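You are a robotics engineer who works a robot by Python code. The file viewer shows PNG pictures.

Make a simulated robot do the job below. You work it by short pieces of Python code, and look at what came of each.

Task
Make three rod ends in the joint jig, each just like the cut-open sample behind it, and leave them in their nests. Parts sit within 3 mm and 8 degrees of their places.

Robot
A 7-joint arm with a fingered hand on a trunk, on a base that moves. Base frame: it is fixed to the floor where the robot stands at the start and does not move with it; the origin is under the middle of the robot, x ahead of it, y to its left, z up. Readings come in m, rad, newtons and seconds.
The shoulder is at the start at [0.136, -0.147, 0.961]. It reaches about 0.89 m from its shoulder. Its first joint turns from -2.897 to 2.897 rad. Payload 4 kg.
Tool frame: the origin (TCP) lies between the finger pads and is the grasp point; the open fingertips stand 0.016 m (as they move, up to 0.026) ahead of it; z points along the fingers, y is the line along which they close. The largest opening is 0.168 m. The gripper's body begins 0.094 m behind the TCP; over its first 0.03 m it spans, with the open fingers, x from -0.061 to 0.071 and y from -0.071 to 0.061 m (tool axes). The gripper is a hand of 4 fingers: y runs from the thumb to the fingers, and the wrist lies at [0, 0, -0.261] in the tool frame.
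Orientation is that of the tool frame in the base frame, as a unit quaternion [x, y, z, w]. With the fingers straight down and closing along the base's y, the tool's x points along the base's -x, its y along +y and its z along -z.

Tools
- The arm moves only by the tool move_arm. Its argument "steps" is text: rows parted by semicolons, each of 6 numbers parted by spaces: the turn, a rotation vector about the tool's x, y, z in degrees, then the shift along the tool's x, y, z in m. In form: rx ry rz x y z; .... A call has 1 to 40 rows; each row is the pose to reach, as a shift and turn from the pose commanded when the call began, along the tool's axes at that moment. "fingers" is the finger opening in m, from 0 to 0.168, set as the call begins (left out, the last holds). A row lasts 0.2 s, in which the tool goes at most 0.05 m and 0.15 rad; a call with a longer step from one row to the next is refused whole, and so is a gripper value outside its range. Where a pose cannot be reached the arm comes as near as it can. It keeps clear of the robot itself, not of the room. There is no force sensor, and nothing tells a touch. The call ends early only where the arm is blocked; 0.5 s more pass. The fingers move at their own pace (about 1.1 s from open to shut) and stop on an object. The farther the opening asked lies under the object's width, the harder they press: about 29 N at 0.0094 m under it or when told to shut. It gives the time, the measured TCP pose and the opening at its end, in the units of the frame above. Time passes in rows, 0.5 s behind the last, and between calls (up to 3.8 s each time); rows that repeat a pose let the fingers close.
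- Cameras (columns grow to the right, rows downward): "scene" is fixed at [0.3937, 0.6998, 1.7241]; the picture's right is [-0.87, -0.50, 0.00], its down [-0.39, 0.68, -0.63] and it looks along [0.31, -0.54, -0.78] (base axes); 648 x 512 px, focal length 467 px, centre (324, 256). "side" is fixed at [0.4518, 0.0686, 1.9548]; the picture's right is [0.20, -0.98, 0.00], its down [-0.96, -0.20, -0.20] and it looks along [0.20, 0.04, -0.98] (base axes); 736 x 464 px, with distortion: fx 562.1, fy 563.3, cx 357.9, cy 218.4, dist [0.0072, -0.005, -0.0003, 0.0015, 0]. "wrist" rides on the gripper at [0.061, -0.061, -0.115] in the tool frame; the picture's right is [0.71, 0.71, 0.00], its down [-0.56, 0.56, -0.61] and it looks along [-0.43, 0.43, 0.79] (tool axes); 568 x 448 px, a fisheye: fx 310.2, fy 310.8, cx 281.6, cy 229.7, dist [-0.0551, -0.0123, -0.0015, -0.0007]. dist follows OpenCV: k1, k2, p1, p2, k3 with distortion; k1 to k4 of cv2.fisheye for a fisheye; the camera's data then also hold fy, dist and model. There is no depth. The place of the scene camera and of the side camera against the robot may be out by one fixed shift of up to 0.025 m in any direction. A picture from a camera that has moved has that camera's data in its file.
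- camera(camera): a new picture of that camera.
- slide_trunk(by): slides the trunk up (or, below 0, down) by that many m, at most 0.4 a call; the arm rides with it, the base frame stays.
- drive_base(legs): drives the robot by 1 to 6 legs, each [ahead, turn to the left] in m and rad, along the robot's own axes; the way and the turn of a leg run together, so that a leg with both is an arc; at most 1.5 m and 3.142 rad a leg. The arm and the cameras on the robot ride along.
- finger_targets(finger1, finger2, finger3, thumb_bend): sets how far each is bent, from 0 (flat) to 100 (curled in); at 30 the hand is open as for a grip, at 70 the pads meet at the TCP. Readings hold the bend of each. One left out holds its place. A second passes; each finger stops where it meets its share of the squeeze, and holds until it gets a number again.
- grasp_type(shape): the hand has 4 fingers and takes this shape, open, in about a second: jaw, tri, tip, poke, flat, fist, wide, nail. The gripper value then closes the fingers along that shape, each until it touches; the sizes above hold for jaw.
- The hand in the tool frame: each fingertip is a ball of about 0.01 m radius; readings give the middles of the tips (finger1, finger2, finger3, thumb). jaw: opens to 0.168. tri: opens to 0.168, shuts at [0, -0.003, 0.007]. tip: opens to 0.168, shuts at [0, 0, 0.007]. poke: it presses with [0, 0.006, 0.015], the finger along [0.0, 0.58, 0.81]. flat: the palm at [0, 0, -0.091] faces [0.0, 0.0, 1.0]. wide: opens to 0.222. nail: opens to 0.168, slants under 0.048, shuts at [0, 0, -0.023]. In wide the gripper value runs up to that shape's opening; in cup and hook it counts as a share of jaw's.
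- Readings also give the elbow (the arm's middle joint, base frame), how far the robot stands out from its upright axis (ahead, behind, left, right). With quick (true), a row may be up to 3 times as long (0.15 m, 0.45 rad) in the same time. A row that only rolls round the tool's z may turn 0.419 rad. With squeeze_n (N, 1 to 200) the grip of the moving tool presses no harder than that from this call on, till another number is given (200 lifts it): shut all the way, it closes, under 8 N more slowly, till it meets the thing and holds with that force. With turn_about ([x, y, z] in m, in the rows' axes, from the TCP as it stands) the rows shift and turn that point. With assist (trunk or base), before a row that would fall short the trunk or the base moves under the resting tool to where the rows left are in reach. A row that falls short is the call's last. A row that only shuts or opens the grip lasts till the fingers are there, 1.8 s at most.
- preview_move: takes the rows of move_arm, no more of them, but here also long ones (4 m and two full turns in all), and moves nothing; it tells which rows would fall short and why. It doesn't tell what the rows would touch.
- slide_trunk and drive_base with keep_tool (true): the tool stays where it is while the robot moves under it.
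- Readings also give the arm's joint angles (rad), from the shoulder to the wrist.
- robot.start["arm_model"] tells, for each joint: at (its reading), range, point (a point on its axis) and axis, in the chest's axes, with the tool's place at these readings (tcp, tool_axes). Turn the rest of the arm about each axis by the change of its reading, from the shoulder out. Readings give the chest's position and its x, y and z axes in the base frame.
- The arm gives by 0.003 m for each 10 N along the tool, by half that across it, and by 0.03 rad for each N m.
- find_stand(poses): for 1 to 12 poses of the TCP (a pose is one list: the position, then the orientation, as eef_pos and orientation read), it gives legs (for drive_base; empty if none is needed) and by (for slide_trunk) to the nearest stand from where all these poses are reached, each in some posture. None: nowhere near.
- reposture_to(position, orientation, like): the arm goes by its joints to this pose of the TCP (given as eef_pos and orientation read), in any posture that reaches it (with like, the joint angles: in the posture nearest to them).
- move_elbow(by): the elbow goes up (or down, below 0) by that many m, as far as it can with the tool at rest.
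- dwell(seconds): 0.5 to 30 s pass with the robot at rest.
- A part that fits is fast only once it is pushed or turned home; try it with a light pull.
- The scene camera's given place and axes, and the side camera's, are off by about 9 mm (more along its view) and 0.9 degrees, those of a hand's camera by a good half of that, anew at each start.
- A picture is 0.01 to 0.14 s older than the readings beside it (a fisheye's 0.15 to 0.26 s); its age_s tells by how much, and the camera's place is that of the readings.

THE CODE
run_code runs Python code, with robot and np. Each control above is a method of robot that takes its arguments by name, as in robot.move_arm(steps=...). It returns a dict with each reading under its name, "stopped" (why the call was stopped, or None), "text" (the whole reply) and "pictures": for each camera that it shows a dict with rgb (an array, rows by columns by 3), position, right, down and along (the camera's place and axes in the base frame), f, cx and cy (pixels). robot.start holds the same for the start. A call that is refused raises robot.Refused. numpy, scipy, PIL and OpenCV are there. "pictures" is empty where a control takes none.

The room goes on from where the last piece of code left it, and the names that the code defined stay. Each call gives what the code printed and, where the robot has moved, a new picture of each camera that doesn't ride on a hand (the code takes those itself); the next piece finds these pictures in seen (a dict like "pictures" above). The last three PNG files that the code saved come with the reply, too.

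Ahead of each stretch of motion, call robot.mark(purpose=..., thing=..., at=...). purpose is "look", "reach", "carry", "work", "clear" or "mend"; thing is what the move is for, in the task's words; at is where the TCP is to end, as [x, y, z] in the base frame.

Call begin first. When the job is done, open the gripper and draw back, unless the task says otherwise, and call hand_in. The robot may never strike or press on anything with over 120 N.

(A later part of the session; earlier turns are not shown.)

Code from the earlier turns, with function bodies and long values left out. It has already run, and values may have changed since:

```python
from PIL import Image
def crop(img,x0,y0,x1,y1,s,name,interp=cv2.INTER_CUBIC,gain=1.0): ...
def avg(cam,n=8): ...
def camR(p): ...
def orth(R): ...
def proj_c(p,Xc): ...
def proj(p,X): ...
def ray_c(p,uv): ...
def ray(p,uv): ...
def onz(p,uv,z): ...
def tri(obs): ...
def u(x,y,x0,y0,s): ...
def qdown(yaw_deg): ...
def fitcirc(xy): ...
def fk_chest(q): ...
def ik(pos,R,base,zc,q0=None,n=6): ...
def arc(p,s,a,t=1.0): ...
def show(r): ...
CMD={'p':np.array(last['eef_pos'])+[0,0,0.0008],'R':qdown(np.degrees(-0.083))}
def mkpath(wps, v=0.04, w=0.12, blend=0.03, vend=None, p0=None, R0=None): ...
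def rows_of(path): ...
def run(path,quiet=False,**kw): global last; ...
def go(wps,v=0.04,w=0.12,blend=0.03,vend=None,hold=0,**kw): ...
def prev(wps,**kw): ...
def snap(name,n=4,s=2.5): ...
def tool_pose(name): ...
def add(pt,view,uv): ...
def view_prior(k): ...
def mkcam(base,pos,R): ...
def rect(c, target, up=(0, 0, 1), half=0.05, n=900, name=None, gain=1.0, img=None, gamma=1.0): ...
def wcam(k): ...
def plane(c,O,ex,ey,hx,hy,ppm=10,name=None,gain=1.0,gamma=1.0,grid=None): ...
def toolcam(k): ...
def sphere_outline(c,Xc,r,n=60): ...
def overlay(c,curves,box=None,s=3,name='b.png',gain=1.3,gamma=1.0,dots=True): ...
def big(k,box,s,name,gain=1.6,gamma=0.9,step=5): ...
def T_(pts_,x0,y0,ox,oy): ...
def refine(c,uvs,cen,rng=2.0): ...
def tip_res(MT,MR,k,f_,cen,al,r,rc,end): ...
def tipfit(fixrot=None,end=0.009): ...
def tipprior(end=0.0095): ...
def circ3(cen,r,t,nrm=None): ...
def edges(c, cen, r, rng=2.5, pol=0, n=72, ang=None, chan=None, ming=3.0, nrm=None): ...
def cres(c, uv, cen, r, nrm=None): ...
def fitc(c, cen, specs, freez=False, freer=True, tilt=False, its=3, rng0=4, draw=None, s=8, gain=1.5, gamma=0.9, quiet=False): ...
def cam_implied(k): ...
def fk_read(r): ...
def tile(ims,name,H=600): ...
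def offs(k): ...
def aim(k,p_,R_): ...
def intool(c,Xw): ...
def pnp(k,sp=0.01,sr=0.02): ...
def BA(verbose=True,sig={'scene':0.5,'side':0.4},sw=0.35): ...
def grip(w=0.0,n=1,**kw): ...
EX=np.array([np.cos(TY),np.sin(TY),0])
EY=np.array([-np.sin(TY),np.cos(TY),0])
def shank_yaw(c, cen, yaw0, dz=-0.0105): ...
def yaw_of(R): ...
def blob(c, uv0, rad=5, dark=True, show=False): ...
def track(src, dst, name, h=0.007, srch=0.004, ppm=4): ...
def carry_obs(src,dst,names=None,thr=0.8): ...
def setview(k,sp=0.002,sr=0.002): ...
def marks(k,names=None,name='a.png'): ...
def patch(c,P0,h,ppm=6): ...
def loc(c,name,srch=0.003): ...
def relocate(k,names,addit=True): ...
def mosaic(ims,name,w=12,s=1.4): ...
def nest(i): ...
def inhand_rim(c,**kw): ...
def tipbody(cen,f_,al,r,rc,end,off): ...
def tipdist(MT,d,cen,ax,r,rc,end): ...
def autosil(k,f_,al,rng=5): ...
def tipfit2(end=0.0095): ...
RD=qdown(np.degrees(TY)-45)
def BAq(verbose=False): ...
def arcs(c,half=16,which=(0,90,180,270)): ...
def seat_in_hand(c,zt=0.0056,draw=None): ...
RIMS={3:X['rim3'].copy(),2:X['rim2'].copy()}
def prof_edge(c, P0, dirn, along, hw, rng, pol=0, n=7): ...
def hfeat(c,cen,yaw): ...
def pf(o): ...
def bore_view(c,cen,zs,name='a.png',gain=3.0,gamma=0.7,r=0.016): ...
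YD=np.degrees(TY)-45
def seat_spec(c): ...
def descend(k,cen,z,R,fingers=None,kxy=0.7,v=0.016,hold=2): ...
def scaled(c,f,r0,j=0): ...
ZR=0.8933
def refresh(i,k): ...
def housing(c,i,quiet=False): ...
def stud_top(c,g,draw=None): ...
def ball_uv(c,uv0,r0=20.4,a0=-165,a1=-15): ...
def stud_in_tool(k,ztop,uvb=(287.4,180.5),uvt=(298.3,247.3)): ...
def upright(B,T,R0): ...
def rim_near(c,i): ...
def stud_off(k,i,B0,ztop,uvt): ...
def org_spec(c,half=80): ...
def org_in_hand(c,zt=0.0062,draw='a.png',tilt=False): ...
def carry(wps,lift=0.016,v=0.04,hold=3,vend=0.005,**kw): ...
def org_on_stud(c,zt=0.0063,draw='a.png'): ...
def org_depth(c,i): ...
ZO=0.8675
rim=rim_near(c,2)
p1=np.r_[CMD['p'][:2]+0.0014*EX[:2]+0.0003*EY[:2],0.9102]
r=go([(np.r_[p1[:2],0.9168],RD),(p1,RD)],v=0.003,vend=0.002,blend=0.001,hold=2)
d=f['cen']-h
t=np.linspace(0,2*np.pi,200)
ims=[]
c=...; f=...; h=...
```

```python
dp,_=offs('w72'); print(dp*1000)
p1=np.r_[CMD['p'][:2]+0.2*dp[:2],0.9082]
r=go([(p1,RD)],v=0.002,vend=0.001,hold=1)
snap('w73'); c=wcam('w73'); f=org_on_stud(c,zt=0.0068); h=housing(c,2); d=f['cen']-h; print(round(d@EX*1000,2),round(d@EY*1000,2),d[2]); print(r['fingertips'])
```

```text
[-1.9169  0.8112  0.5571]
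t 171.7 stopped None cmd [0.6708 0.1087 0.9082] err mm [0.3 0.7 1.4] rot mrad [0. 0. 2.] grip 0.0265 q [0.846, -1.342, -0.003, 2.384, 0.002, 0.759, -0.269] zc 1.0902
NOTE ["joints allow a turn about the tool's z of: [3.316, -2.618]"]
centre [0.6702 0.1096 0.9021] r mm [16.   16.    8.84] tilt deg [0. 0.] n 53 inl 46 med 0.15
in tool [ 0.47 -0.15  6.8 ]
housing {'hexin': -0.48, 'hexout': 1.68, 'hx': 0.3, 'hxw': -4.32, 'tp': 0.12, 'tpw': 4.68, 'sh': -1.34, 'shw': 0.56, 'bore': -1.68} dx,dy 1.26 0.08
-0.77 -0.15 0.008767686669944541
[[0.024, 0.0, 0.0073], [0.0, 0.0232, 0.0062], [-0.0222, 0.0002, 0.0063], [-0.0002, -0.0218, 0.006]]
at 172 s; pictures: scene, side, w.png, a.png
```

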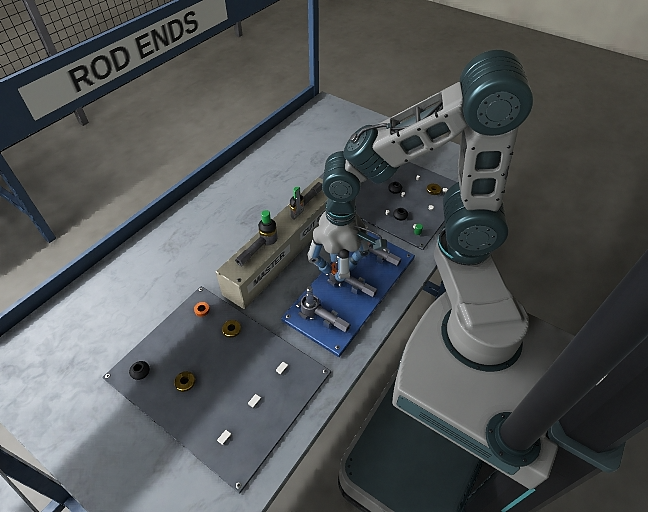

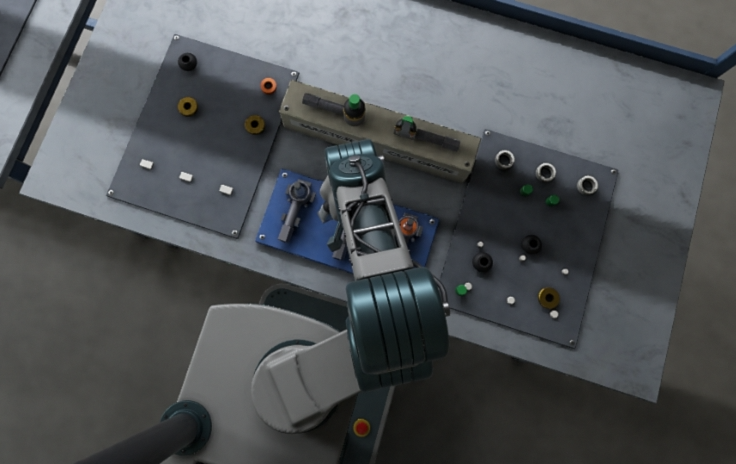

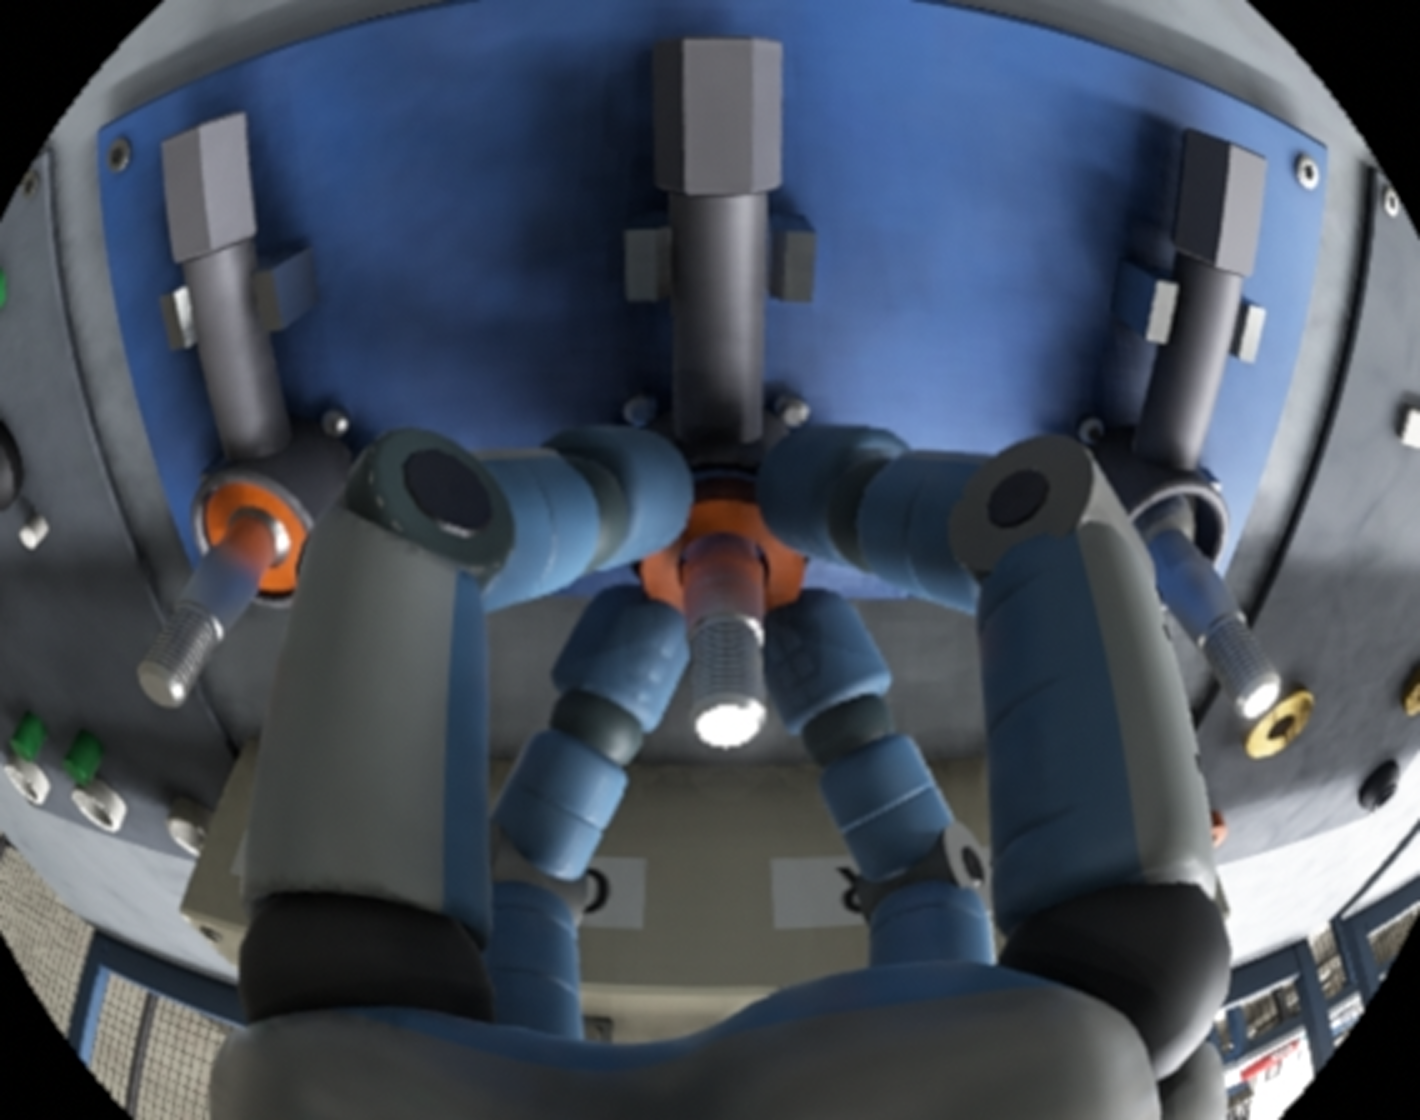

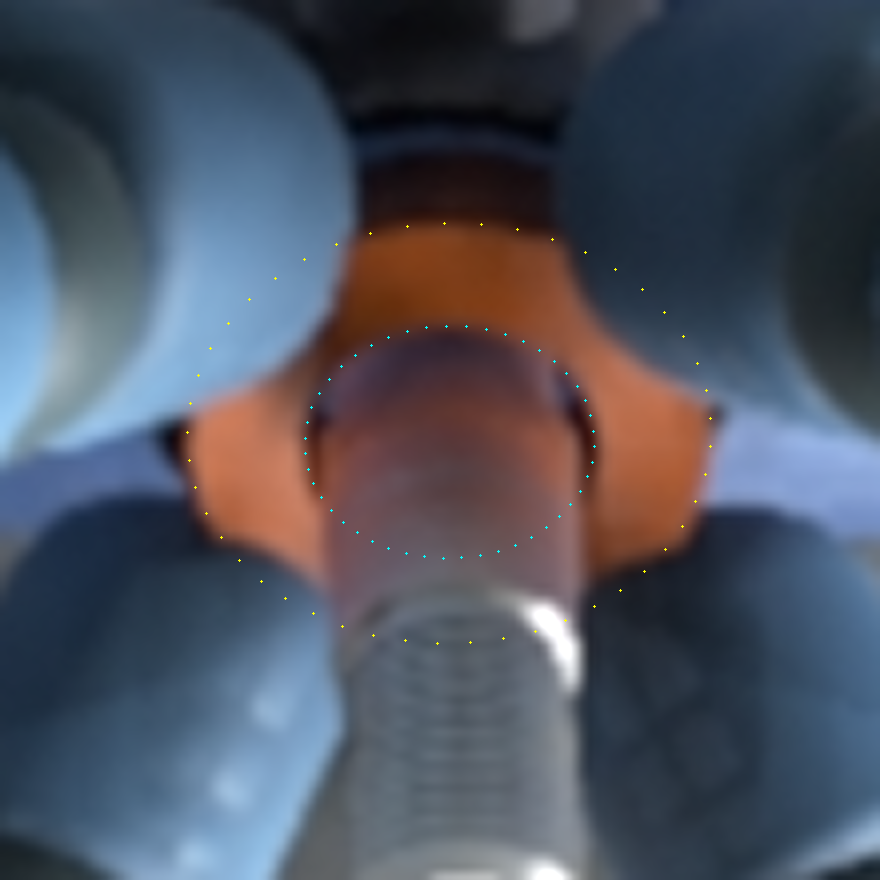

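```python
robot.mark(purpose='clear',thing='orange upper seat',at=[CMD['p'][0],CMD['p'][1],0.975])
r=grip(0.048,n=2)
snap('w74'); c=wcam('w74'); org_depth(c,2)
```

```text
t 172.9 stopped None cmd [0.6708 0.1087 0.9082] err mm [0.1 1.4 0.4] rot mrad [-2.  1.  4.] grip 0.0492 q [0.846, -1.34, 0.0, 2.384, 0.0, 0.757, -0.269] zc 1.0902
NOTE ["joints allow a turn about the tool's z of: [3.316, -2.618]"]
tips [[0.0341, 0.0, 0.006], [-0.0003, 0.0338, 0.007], [-0.0341, 0.0002, 0.0059], [0.0006, -0.0342, 0.0074]] [59.0, 59.0, 59.0, 58.0]
centre [0.6708 0.1095 0.8933] r mm [19.6] tilt deg [ 0. -0.] n 20 inl 20 med 0.16
centre [0.6703 0.11   0.8913] r mm [ 8.8 16. ] tilt deg [ 0. -0.] n 57 inl 33 med 0.37
orange top - rim (mm) [ 0.06  0.55 -2.83]
at 173 s; pictures: scene, side, w.png, a.png
```

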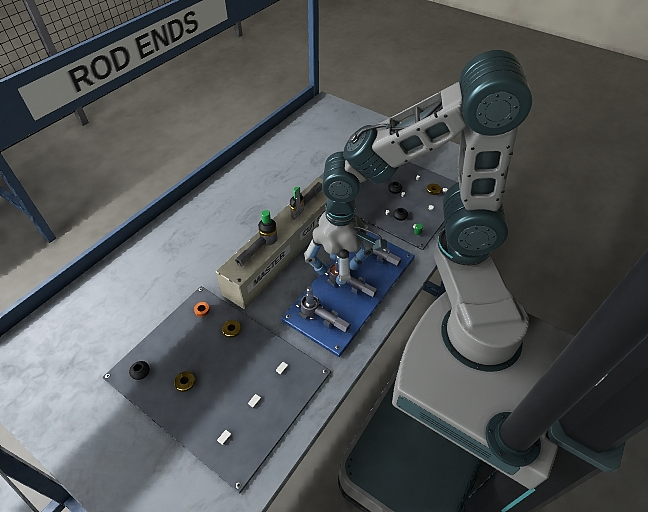

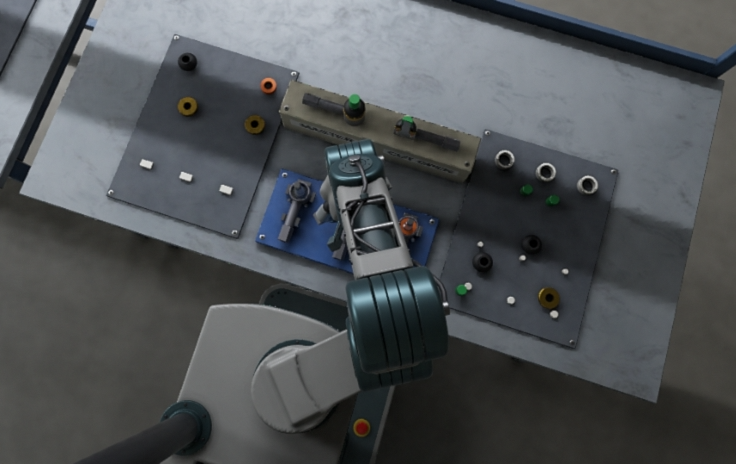

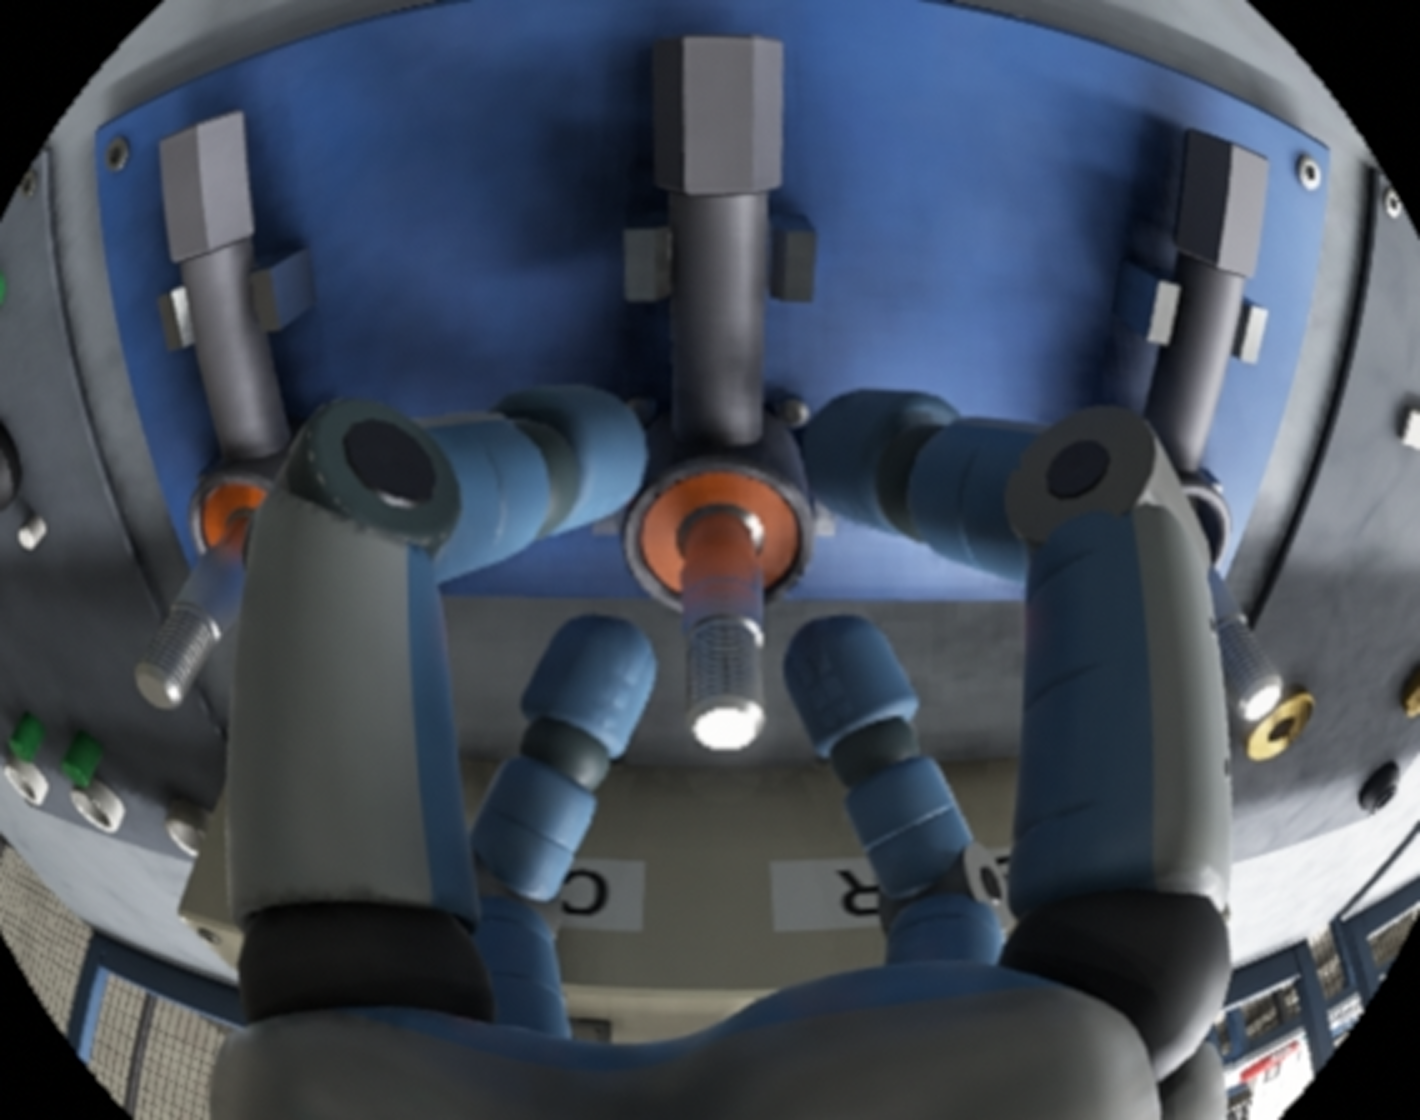

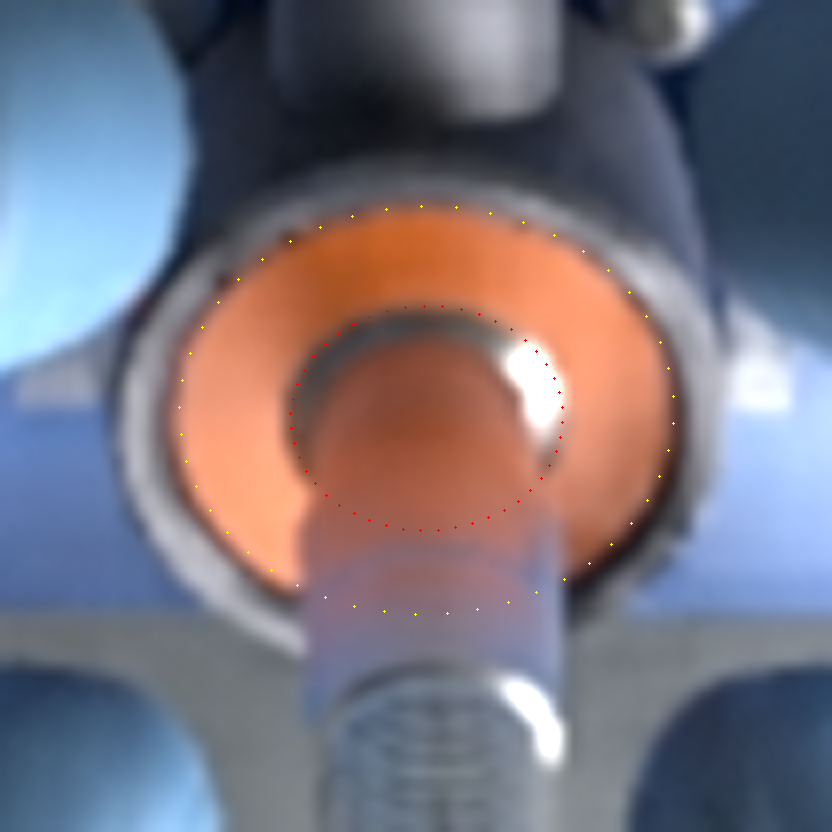

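```python
oL2=np.array([0.8914,0.3342,ZO]); R1=qdown(YD-20)
wps=[(np.r_[CMD['p'][:2],0.985],None),((0.71,0.23,0.99),RD),((0.81,0.335,0.99),R1),(np.r_[oL2[:2]+[0,0.004],0.975],R1),(np.r_[oL2[:2],0.90],R1)]
tx=prev(wps,v=0.042,vend=0.005); print(tx); assert 'every row is in reach' in tx
robot.mark(purpose='reach',thing='orange upper seat',at=[oL2[0],oL2[1],0.8735])
r=go(wps,v=0.042,vend=0.005,hold=3)
snap('w75'); c=wcam('w75')
f=fitc(c,oL2,org_spec(c),rng0=5,draw='a.png',s=10,gain=1.1); print(intool(c,f['cen'])*1000, offs('w75')[0]*1000)
```

```text
every row is in reach
fingertips at the last pose, as now bent (base frame): [[0.88, 0.366, 0.894], [0.923, 0.345, 0.893], [0.902, 0.302, 0.894], [0.859, 0.323, 0.893]]
t 177.2 stopped None cmd [0.8914 0.3342 0.9   ] err mm [ 1.8  0.8 -0.1] rot mrad [0. 0. 5.] grip 0.049 q [0.208, -0.834, 0.71, 1.354, -0.002, 1.08, 0.215] zc 1.0893
NOTE ["joints allow a turn about the tool's z of: [2.793, -3.142]"]
centre [0.8934 0.3347 0.8675] r mm [15.96  8.83] tilt deg [-0.  0.] n 104 inl 104 med 0.09
[-0.2432  0.4304 32.8906] [1.5765 0.5516 0.3915]
at 177 s; pictures: scene, side, w.png, a.png
```

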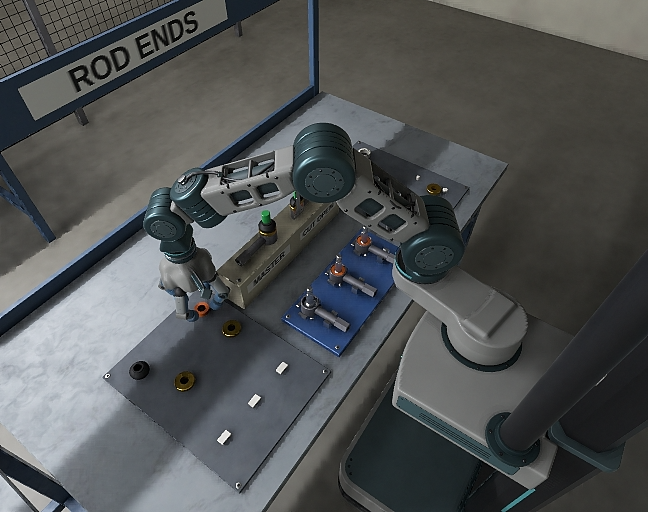

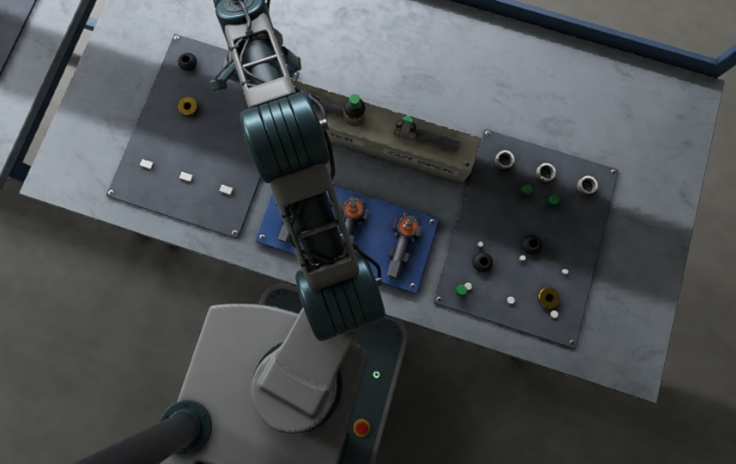

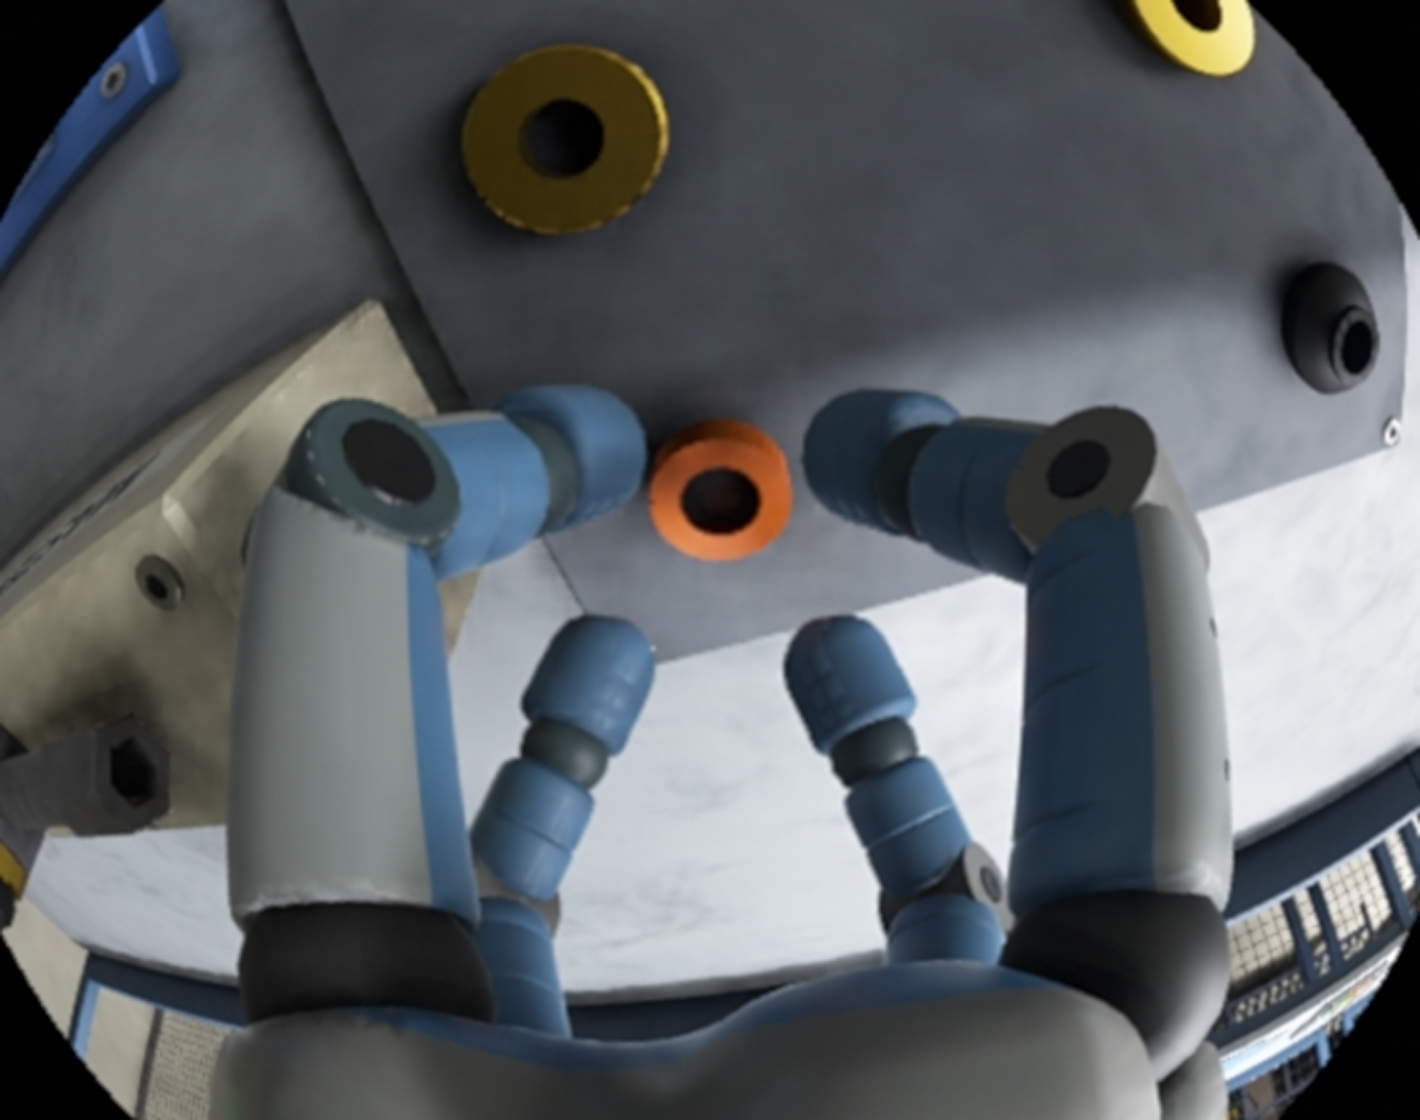

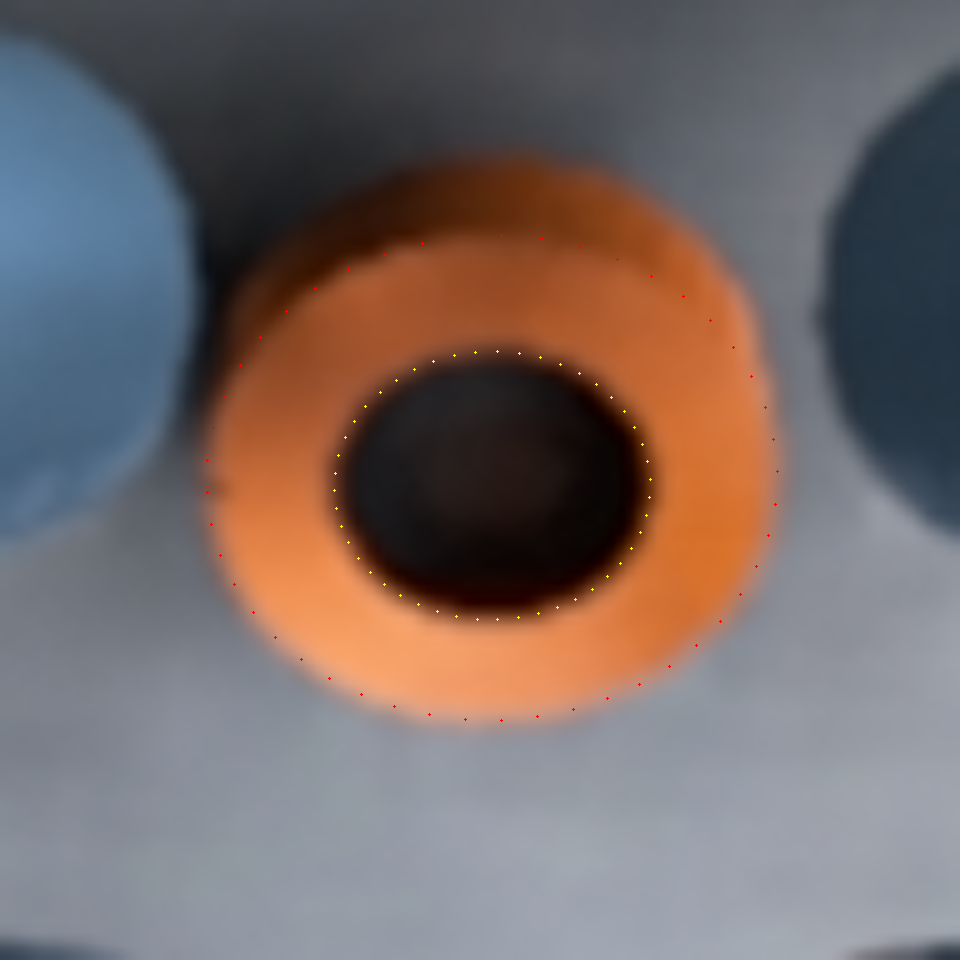

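```python
o=f['cen']
r=descend('w75',o,0.873,R1,hold=2,kxy=0.75)
snap('w76'); c=wcam('w76'); f=fitc(c,o,org_spec(c,60),rng0=4); e=intool(c,f['cen'])*1000; print(e)
assert np.abs(e[:2]).max()<1.6
r=grip(0,n=3,squeeze_n=7)
snap('w77'); c=wcam('w77'); f=org_in_hand(c)
```

```text
t 178.5 stopped None cmd [0.8922 0.3343 0.873 ] err mm [0.1 0.3 1.4] rot mrad [0. 0. 5.] grip 0.049 q [0.209, -0.836, 0.756, 1.374, -0.002, 1.014, 0.213] zc 1.0894
NOTE ["joints allow a turn about the tool's z of: [2.793, -3.142]"]
centre [0.8909 0.335  0.8675] r mm [16.06  8.76] tilt deg [ 0. -0.] n 96 inl 96 med 0.08
[ 0.4068 -0.753   5.937 ]
t 179.7 stopped None cmd [0.8922 0.3343 0.873 ] err mm [0.4 0.7 1.9] rot mrad [0. 0. 5.] grip 0.0272 q [0.209, -0.836, 0.754, 1.374, -0.002, 1.016, 0.213] zc 1.0894
NOTE ["joints allow a turn about the tool's z of: [2.793, -3.142]"]
tips [[0.0243, 0.0011, 0.0073], [-0.0005, 0.0252, 0.0071], [-0.0238, -0.0002, 0.0065], [-0.0001, -0.0226, 0.0069]] [63.0, 63.0, 63.0, 64.0]
centre [0.8917 0.3351 0.8687] r mm [16.    8.78] tilt deg [-0. -0.] n 93 inl 92 med 0.10
in tool [ 0.8  -0.19  6.2 ]
at 180 s; pictures: scene, side, w.png, a.png
```

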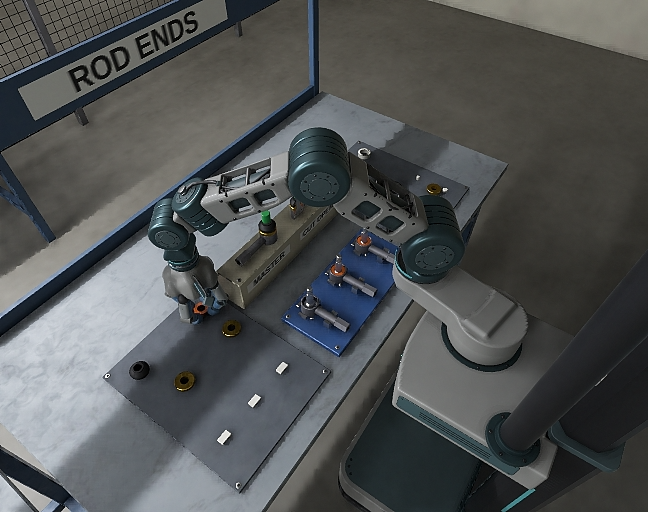

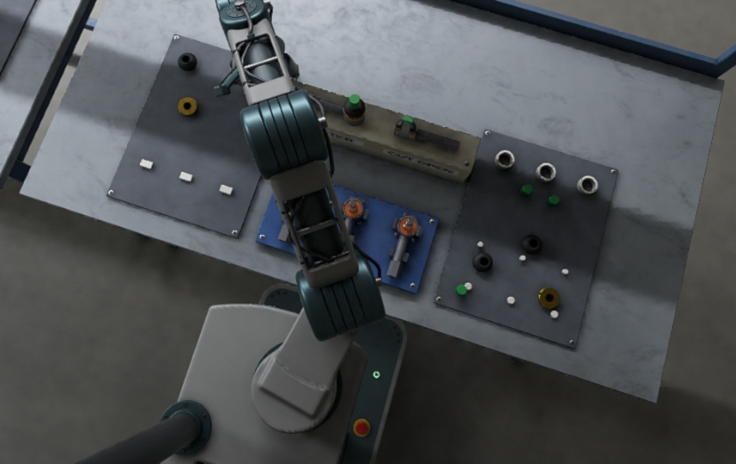

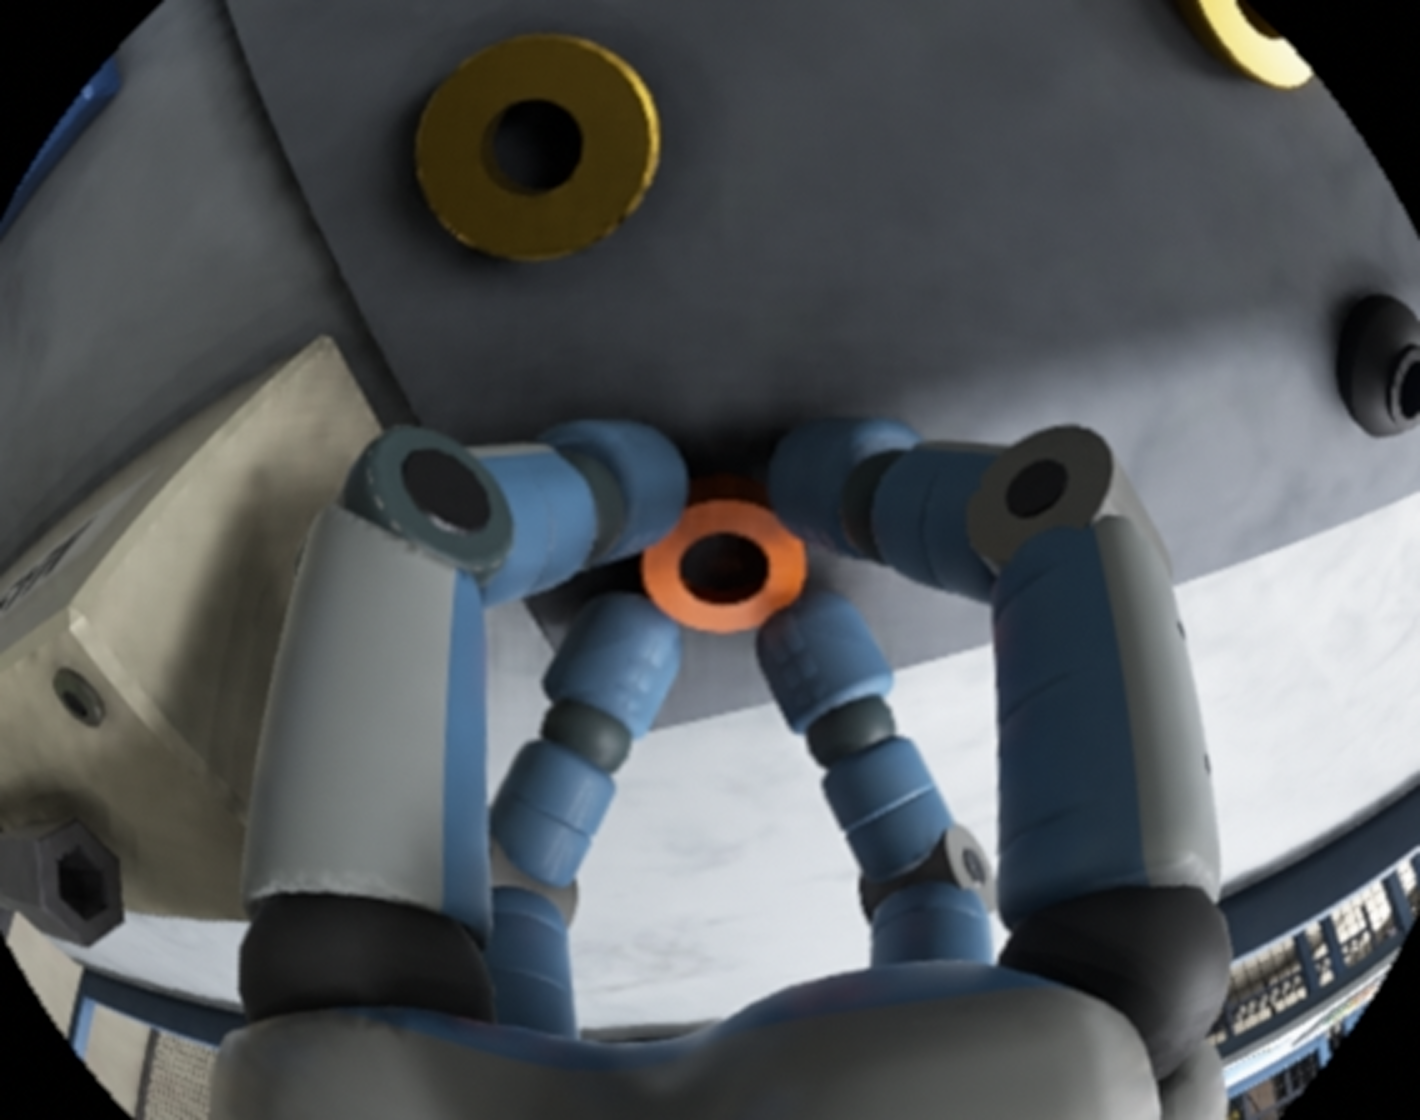

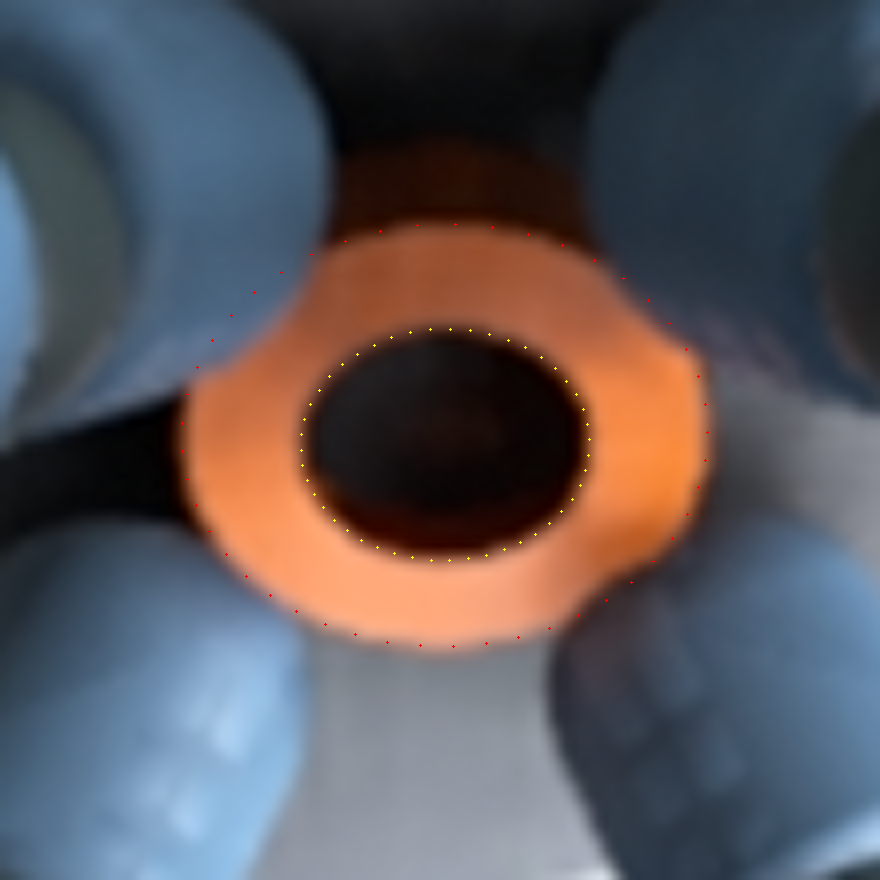

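```python
def carry(wps,lift=0.016,v=0.04,hold=3,vend=0.005,pre=0,**kw):
    p0=CMD['p'].copy(); R0=CMD['R']
    path=[(p0,R0)]*pre+[(p0+[0,0,lift*f_],R0) for f_ in(0.35,1.0)]
    path+=mkpath(wps,v=v,vend=vend,p0=path[-1][0],R0=R0); path+=[path[-1]]*hold
    return run(path,**kw)
RIMS[1]=np.array([0.6823,0.2180,ZR])
tgt=np.r_[RIMS[1][:2]+0.0005*EX[:2],0.967]
robot.mark(purpose='carry',thing='orange upper seat',at=[tgt[0],tgt[1],0.909])
p0=CMD['p'].copy()
r=carry([(p0+[0,0.003,0.10],R1),((0.78,0.30,0.988),RD),(tgt+[0.002,0.002,0.015],RD),(tgt,RD)],pre=1)
print(r['fingertips'])
snap('w78'); c=wcam('w78'); f=org_in_hand(c,zt=0.0065,tilt=True)
rim=rim_near(c,1); h=housing(c,1); print(rim,h)
for nm,q in(('rim',rim),('hex',h)):
    d=f['cen']-q; print(nm,round(d@EX*1000,2),round(d@EY*1000,2))
print(offs('w78')[0]*1000)
```

```text
t 183.8 stopped None cmd [0.6828 0.2179 0.967 ] err mm [-0.5 -1.3 -0.4] rot mrad [-4. -3. -0.] grip 0.0266 q [0.543, -1.316, -0.073, 2.222, 0.007, 0.995, 0.01] zc 1.0893
NOTE ["joints allow a turn about the tool's z of: [2.967, -2.967]"]
[[0.023, 0.0, 0.0061], [0.0007, 0.0224, 0.0069], [-0.0224, -0.0001, 0.006], [-0.0005, -0.0208, 0.0075]]
centre [0.6819 0.2171 0.9598] r mm [15.93  8.9 ] tilt deg [-0.6 -1.1] n 91 inl 86 med 0.11
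in tool [0.7  0.32 6.5 ]
centre [0.6818 0.2168 0.8933] r mm [19.3 16.7] tilt deg [-0. -0.] n 55 inl 50 med 0.16
housing {'hexin': -1.0, 'hexout': 0.92, 'hx': -1.72, 'hxw': 0.68, 'tp': -1.78, 'tpw': 0.4, 'sh': 0.48, 'shw': -3.96, 'bore': -0.28} dx,dy 0.48 -1.74
[0.6818 0.2168 0.8933] [0.6826 0.2162 0.8933]
rim 0.1 0.33
hex -0.78 0.84
[-0.7111 -1.5311 -0.696 ]
at 184 s; pictures: scene, side, w.png, a.png
```

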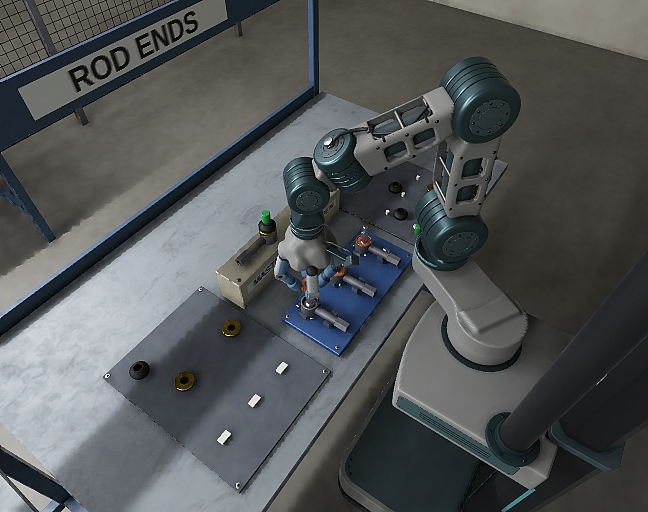

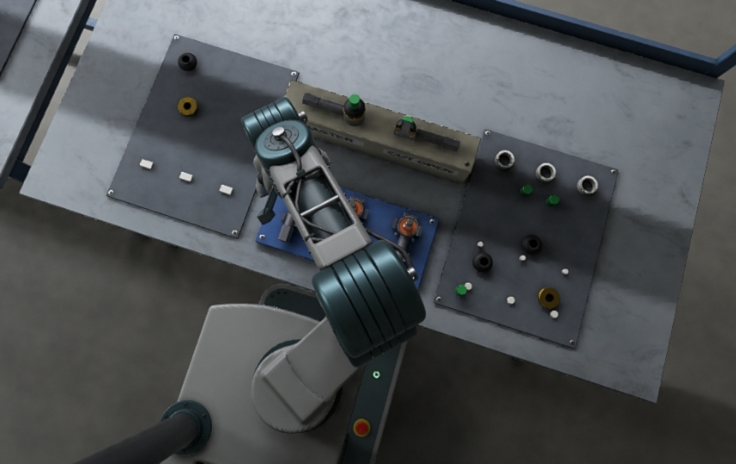

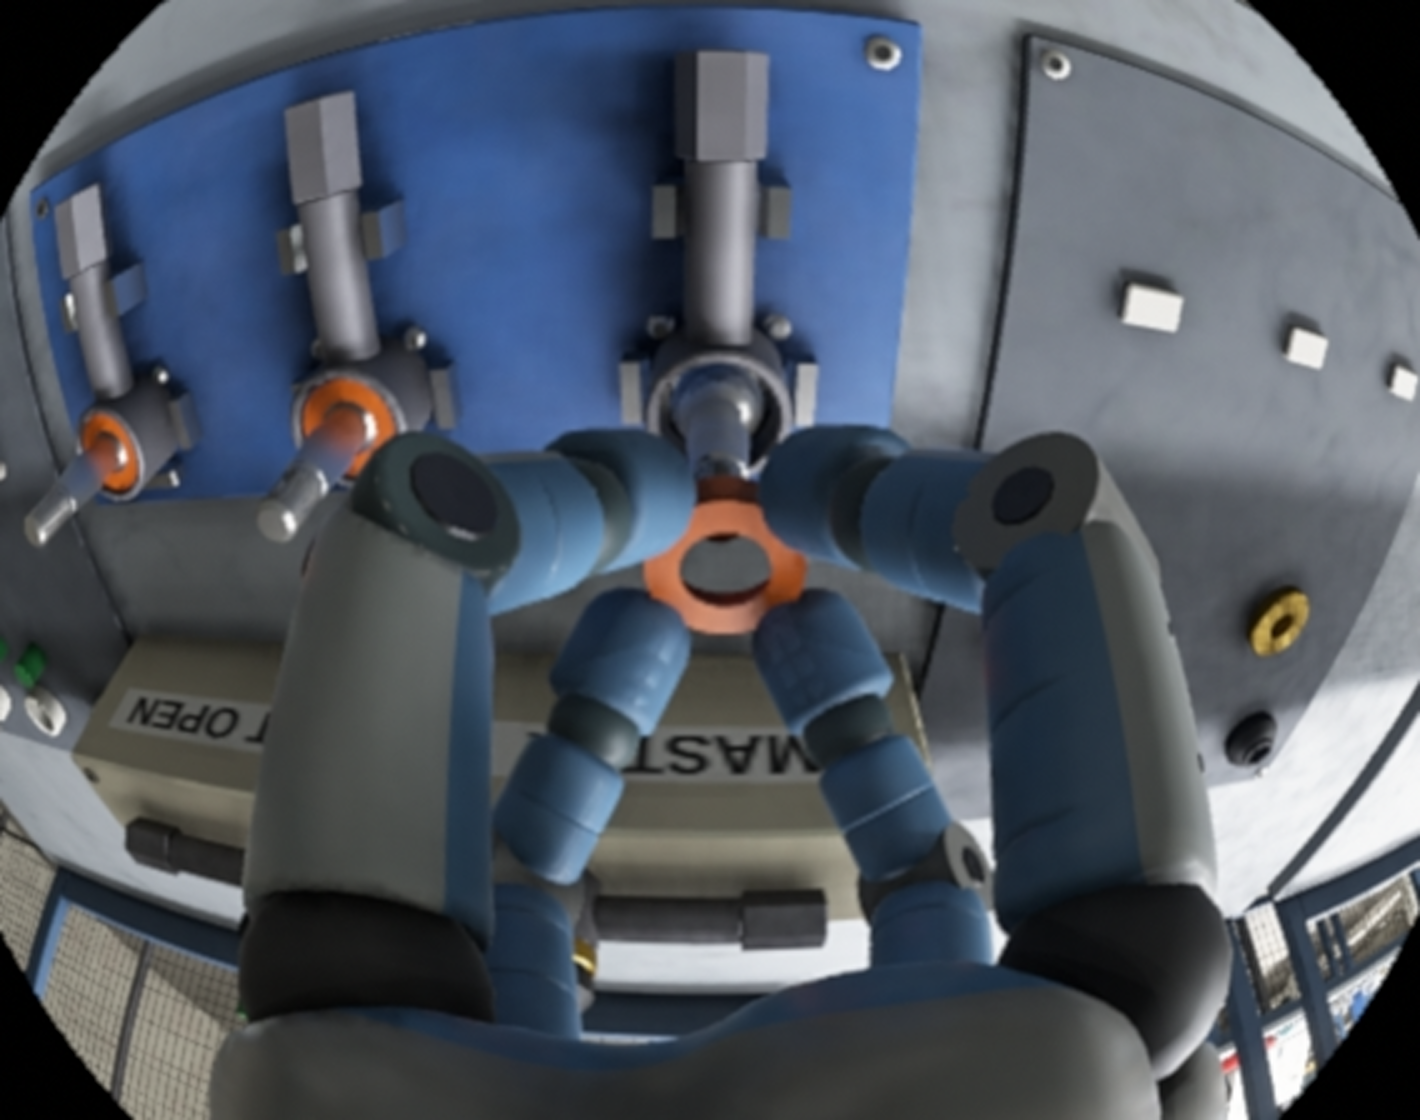

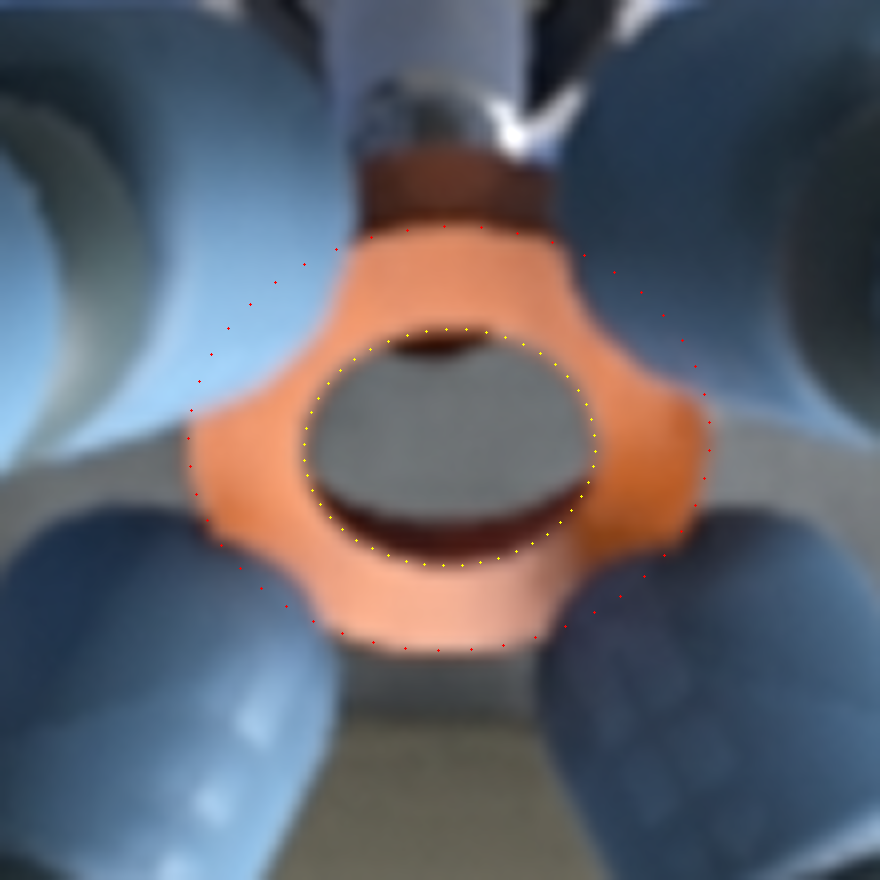

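```python
d=f['cen']-(rim+h)/2; dp,_=offs('w78')
p1=np.r_[CMD['p'][:2]-d[:2]*0.85+0.3*dp[:2]+0.0005*EX[:2],0.9165]
r=go([(np.r_[p1[:2],0.958],RD),(p1,RD)],v=0.014,vend=0.004,blend=0.004,hold=2)
snap('w79'); c=wcam('w79')
f=org_on_stud(c,zt=0.0065); h=housing(c,1); d=f['cen']-h; print(round(d@EX*1000,2),round(d@EY*1000,2),d[2]); print(offs('w79')[0]*1000)
```

```text
t 185.9 stopped None cmd [0.6833 0.2169 0.9165] err mm [-0.6 -0.6 -1.6] rot mrad [-4. -3. -0.] grip 0.0259 q [0.539, -1.307, 0.037, 2.307, 0.005, 0.798, 0.005] zc 1.0893
NOTE ["joints allow a turn about the tool's z of: [2.967, -2.967]"]
centre [0.6822 0.2167 0.9086] r mm [16.   16.    8.84] tilt deg [0. 0.] n 49 inl 32 med 0.34
in tool [ 0.87 -0.25  6.5 ]
housing {'hexin': -1.12, 'hexout': 0.6, 'hx': -0.6, 'hxw': 0.52, 'tp': -0.62, 'tpw': 0.32, 'sh': -0.82, 'shw': 0.88, 'bore': -2.28} dx,dy 0.26 -0.34
-0.21 -0.96 0.015253401447345882
[-0.3696 -0.7109 -1.4466]
at 186 s; pictures: scene, side, w.png, a.png
```

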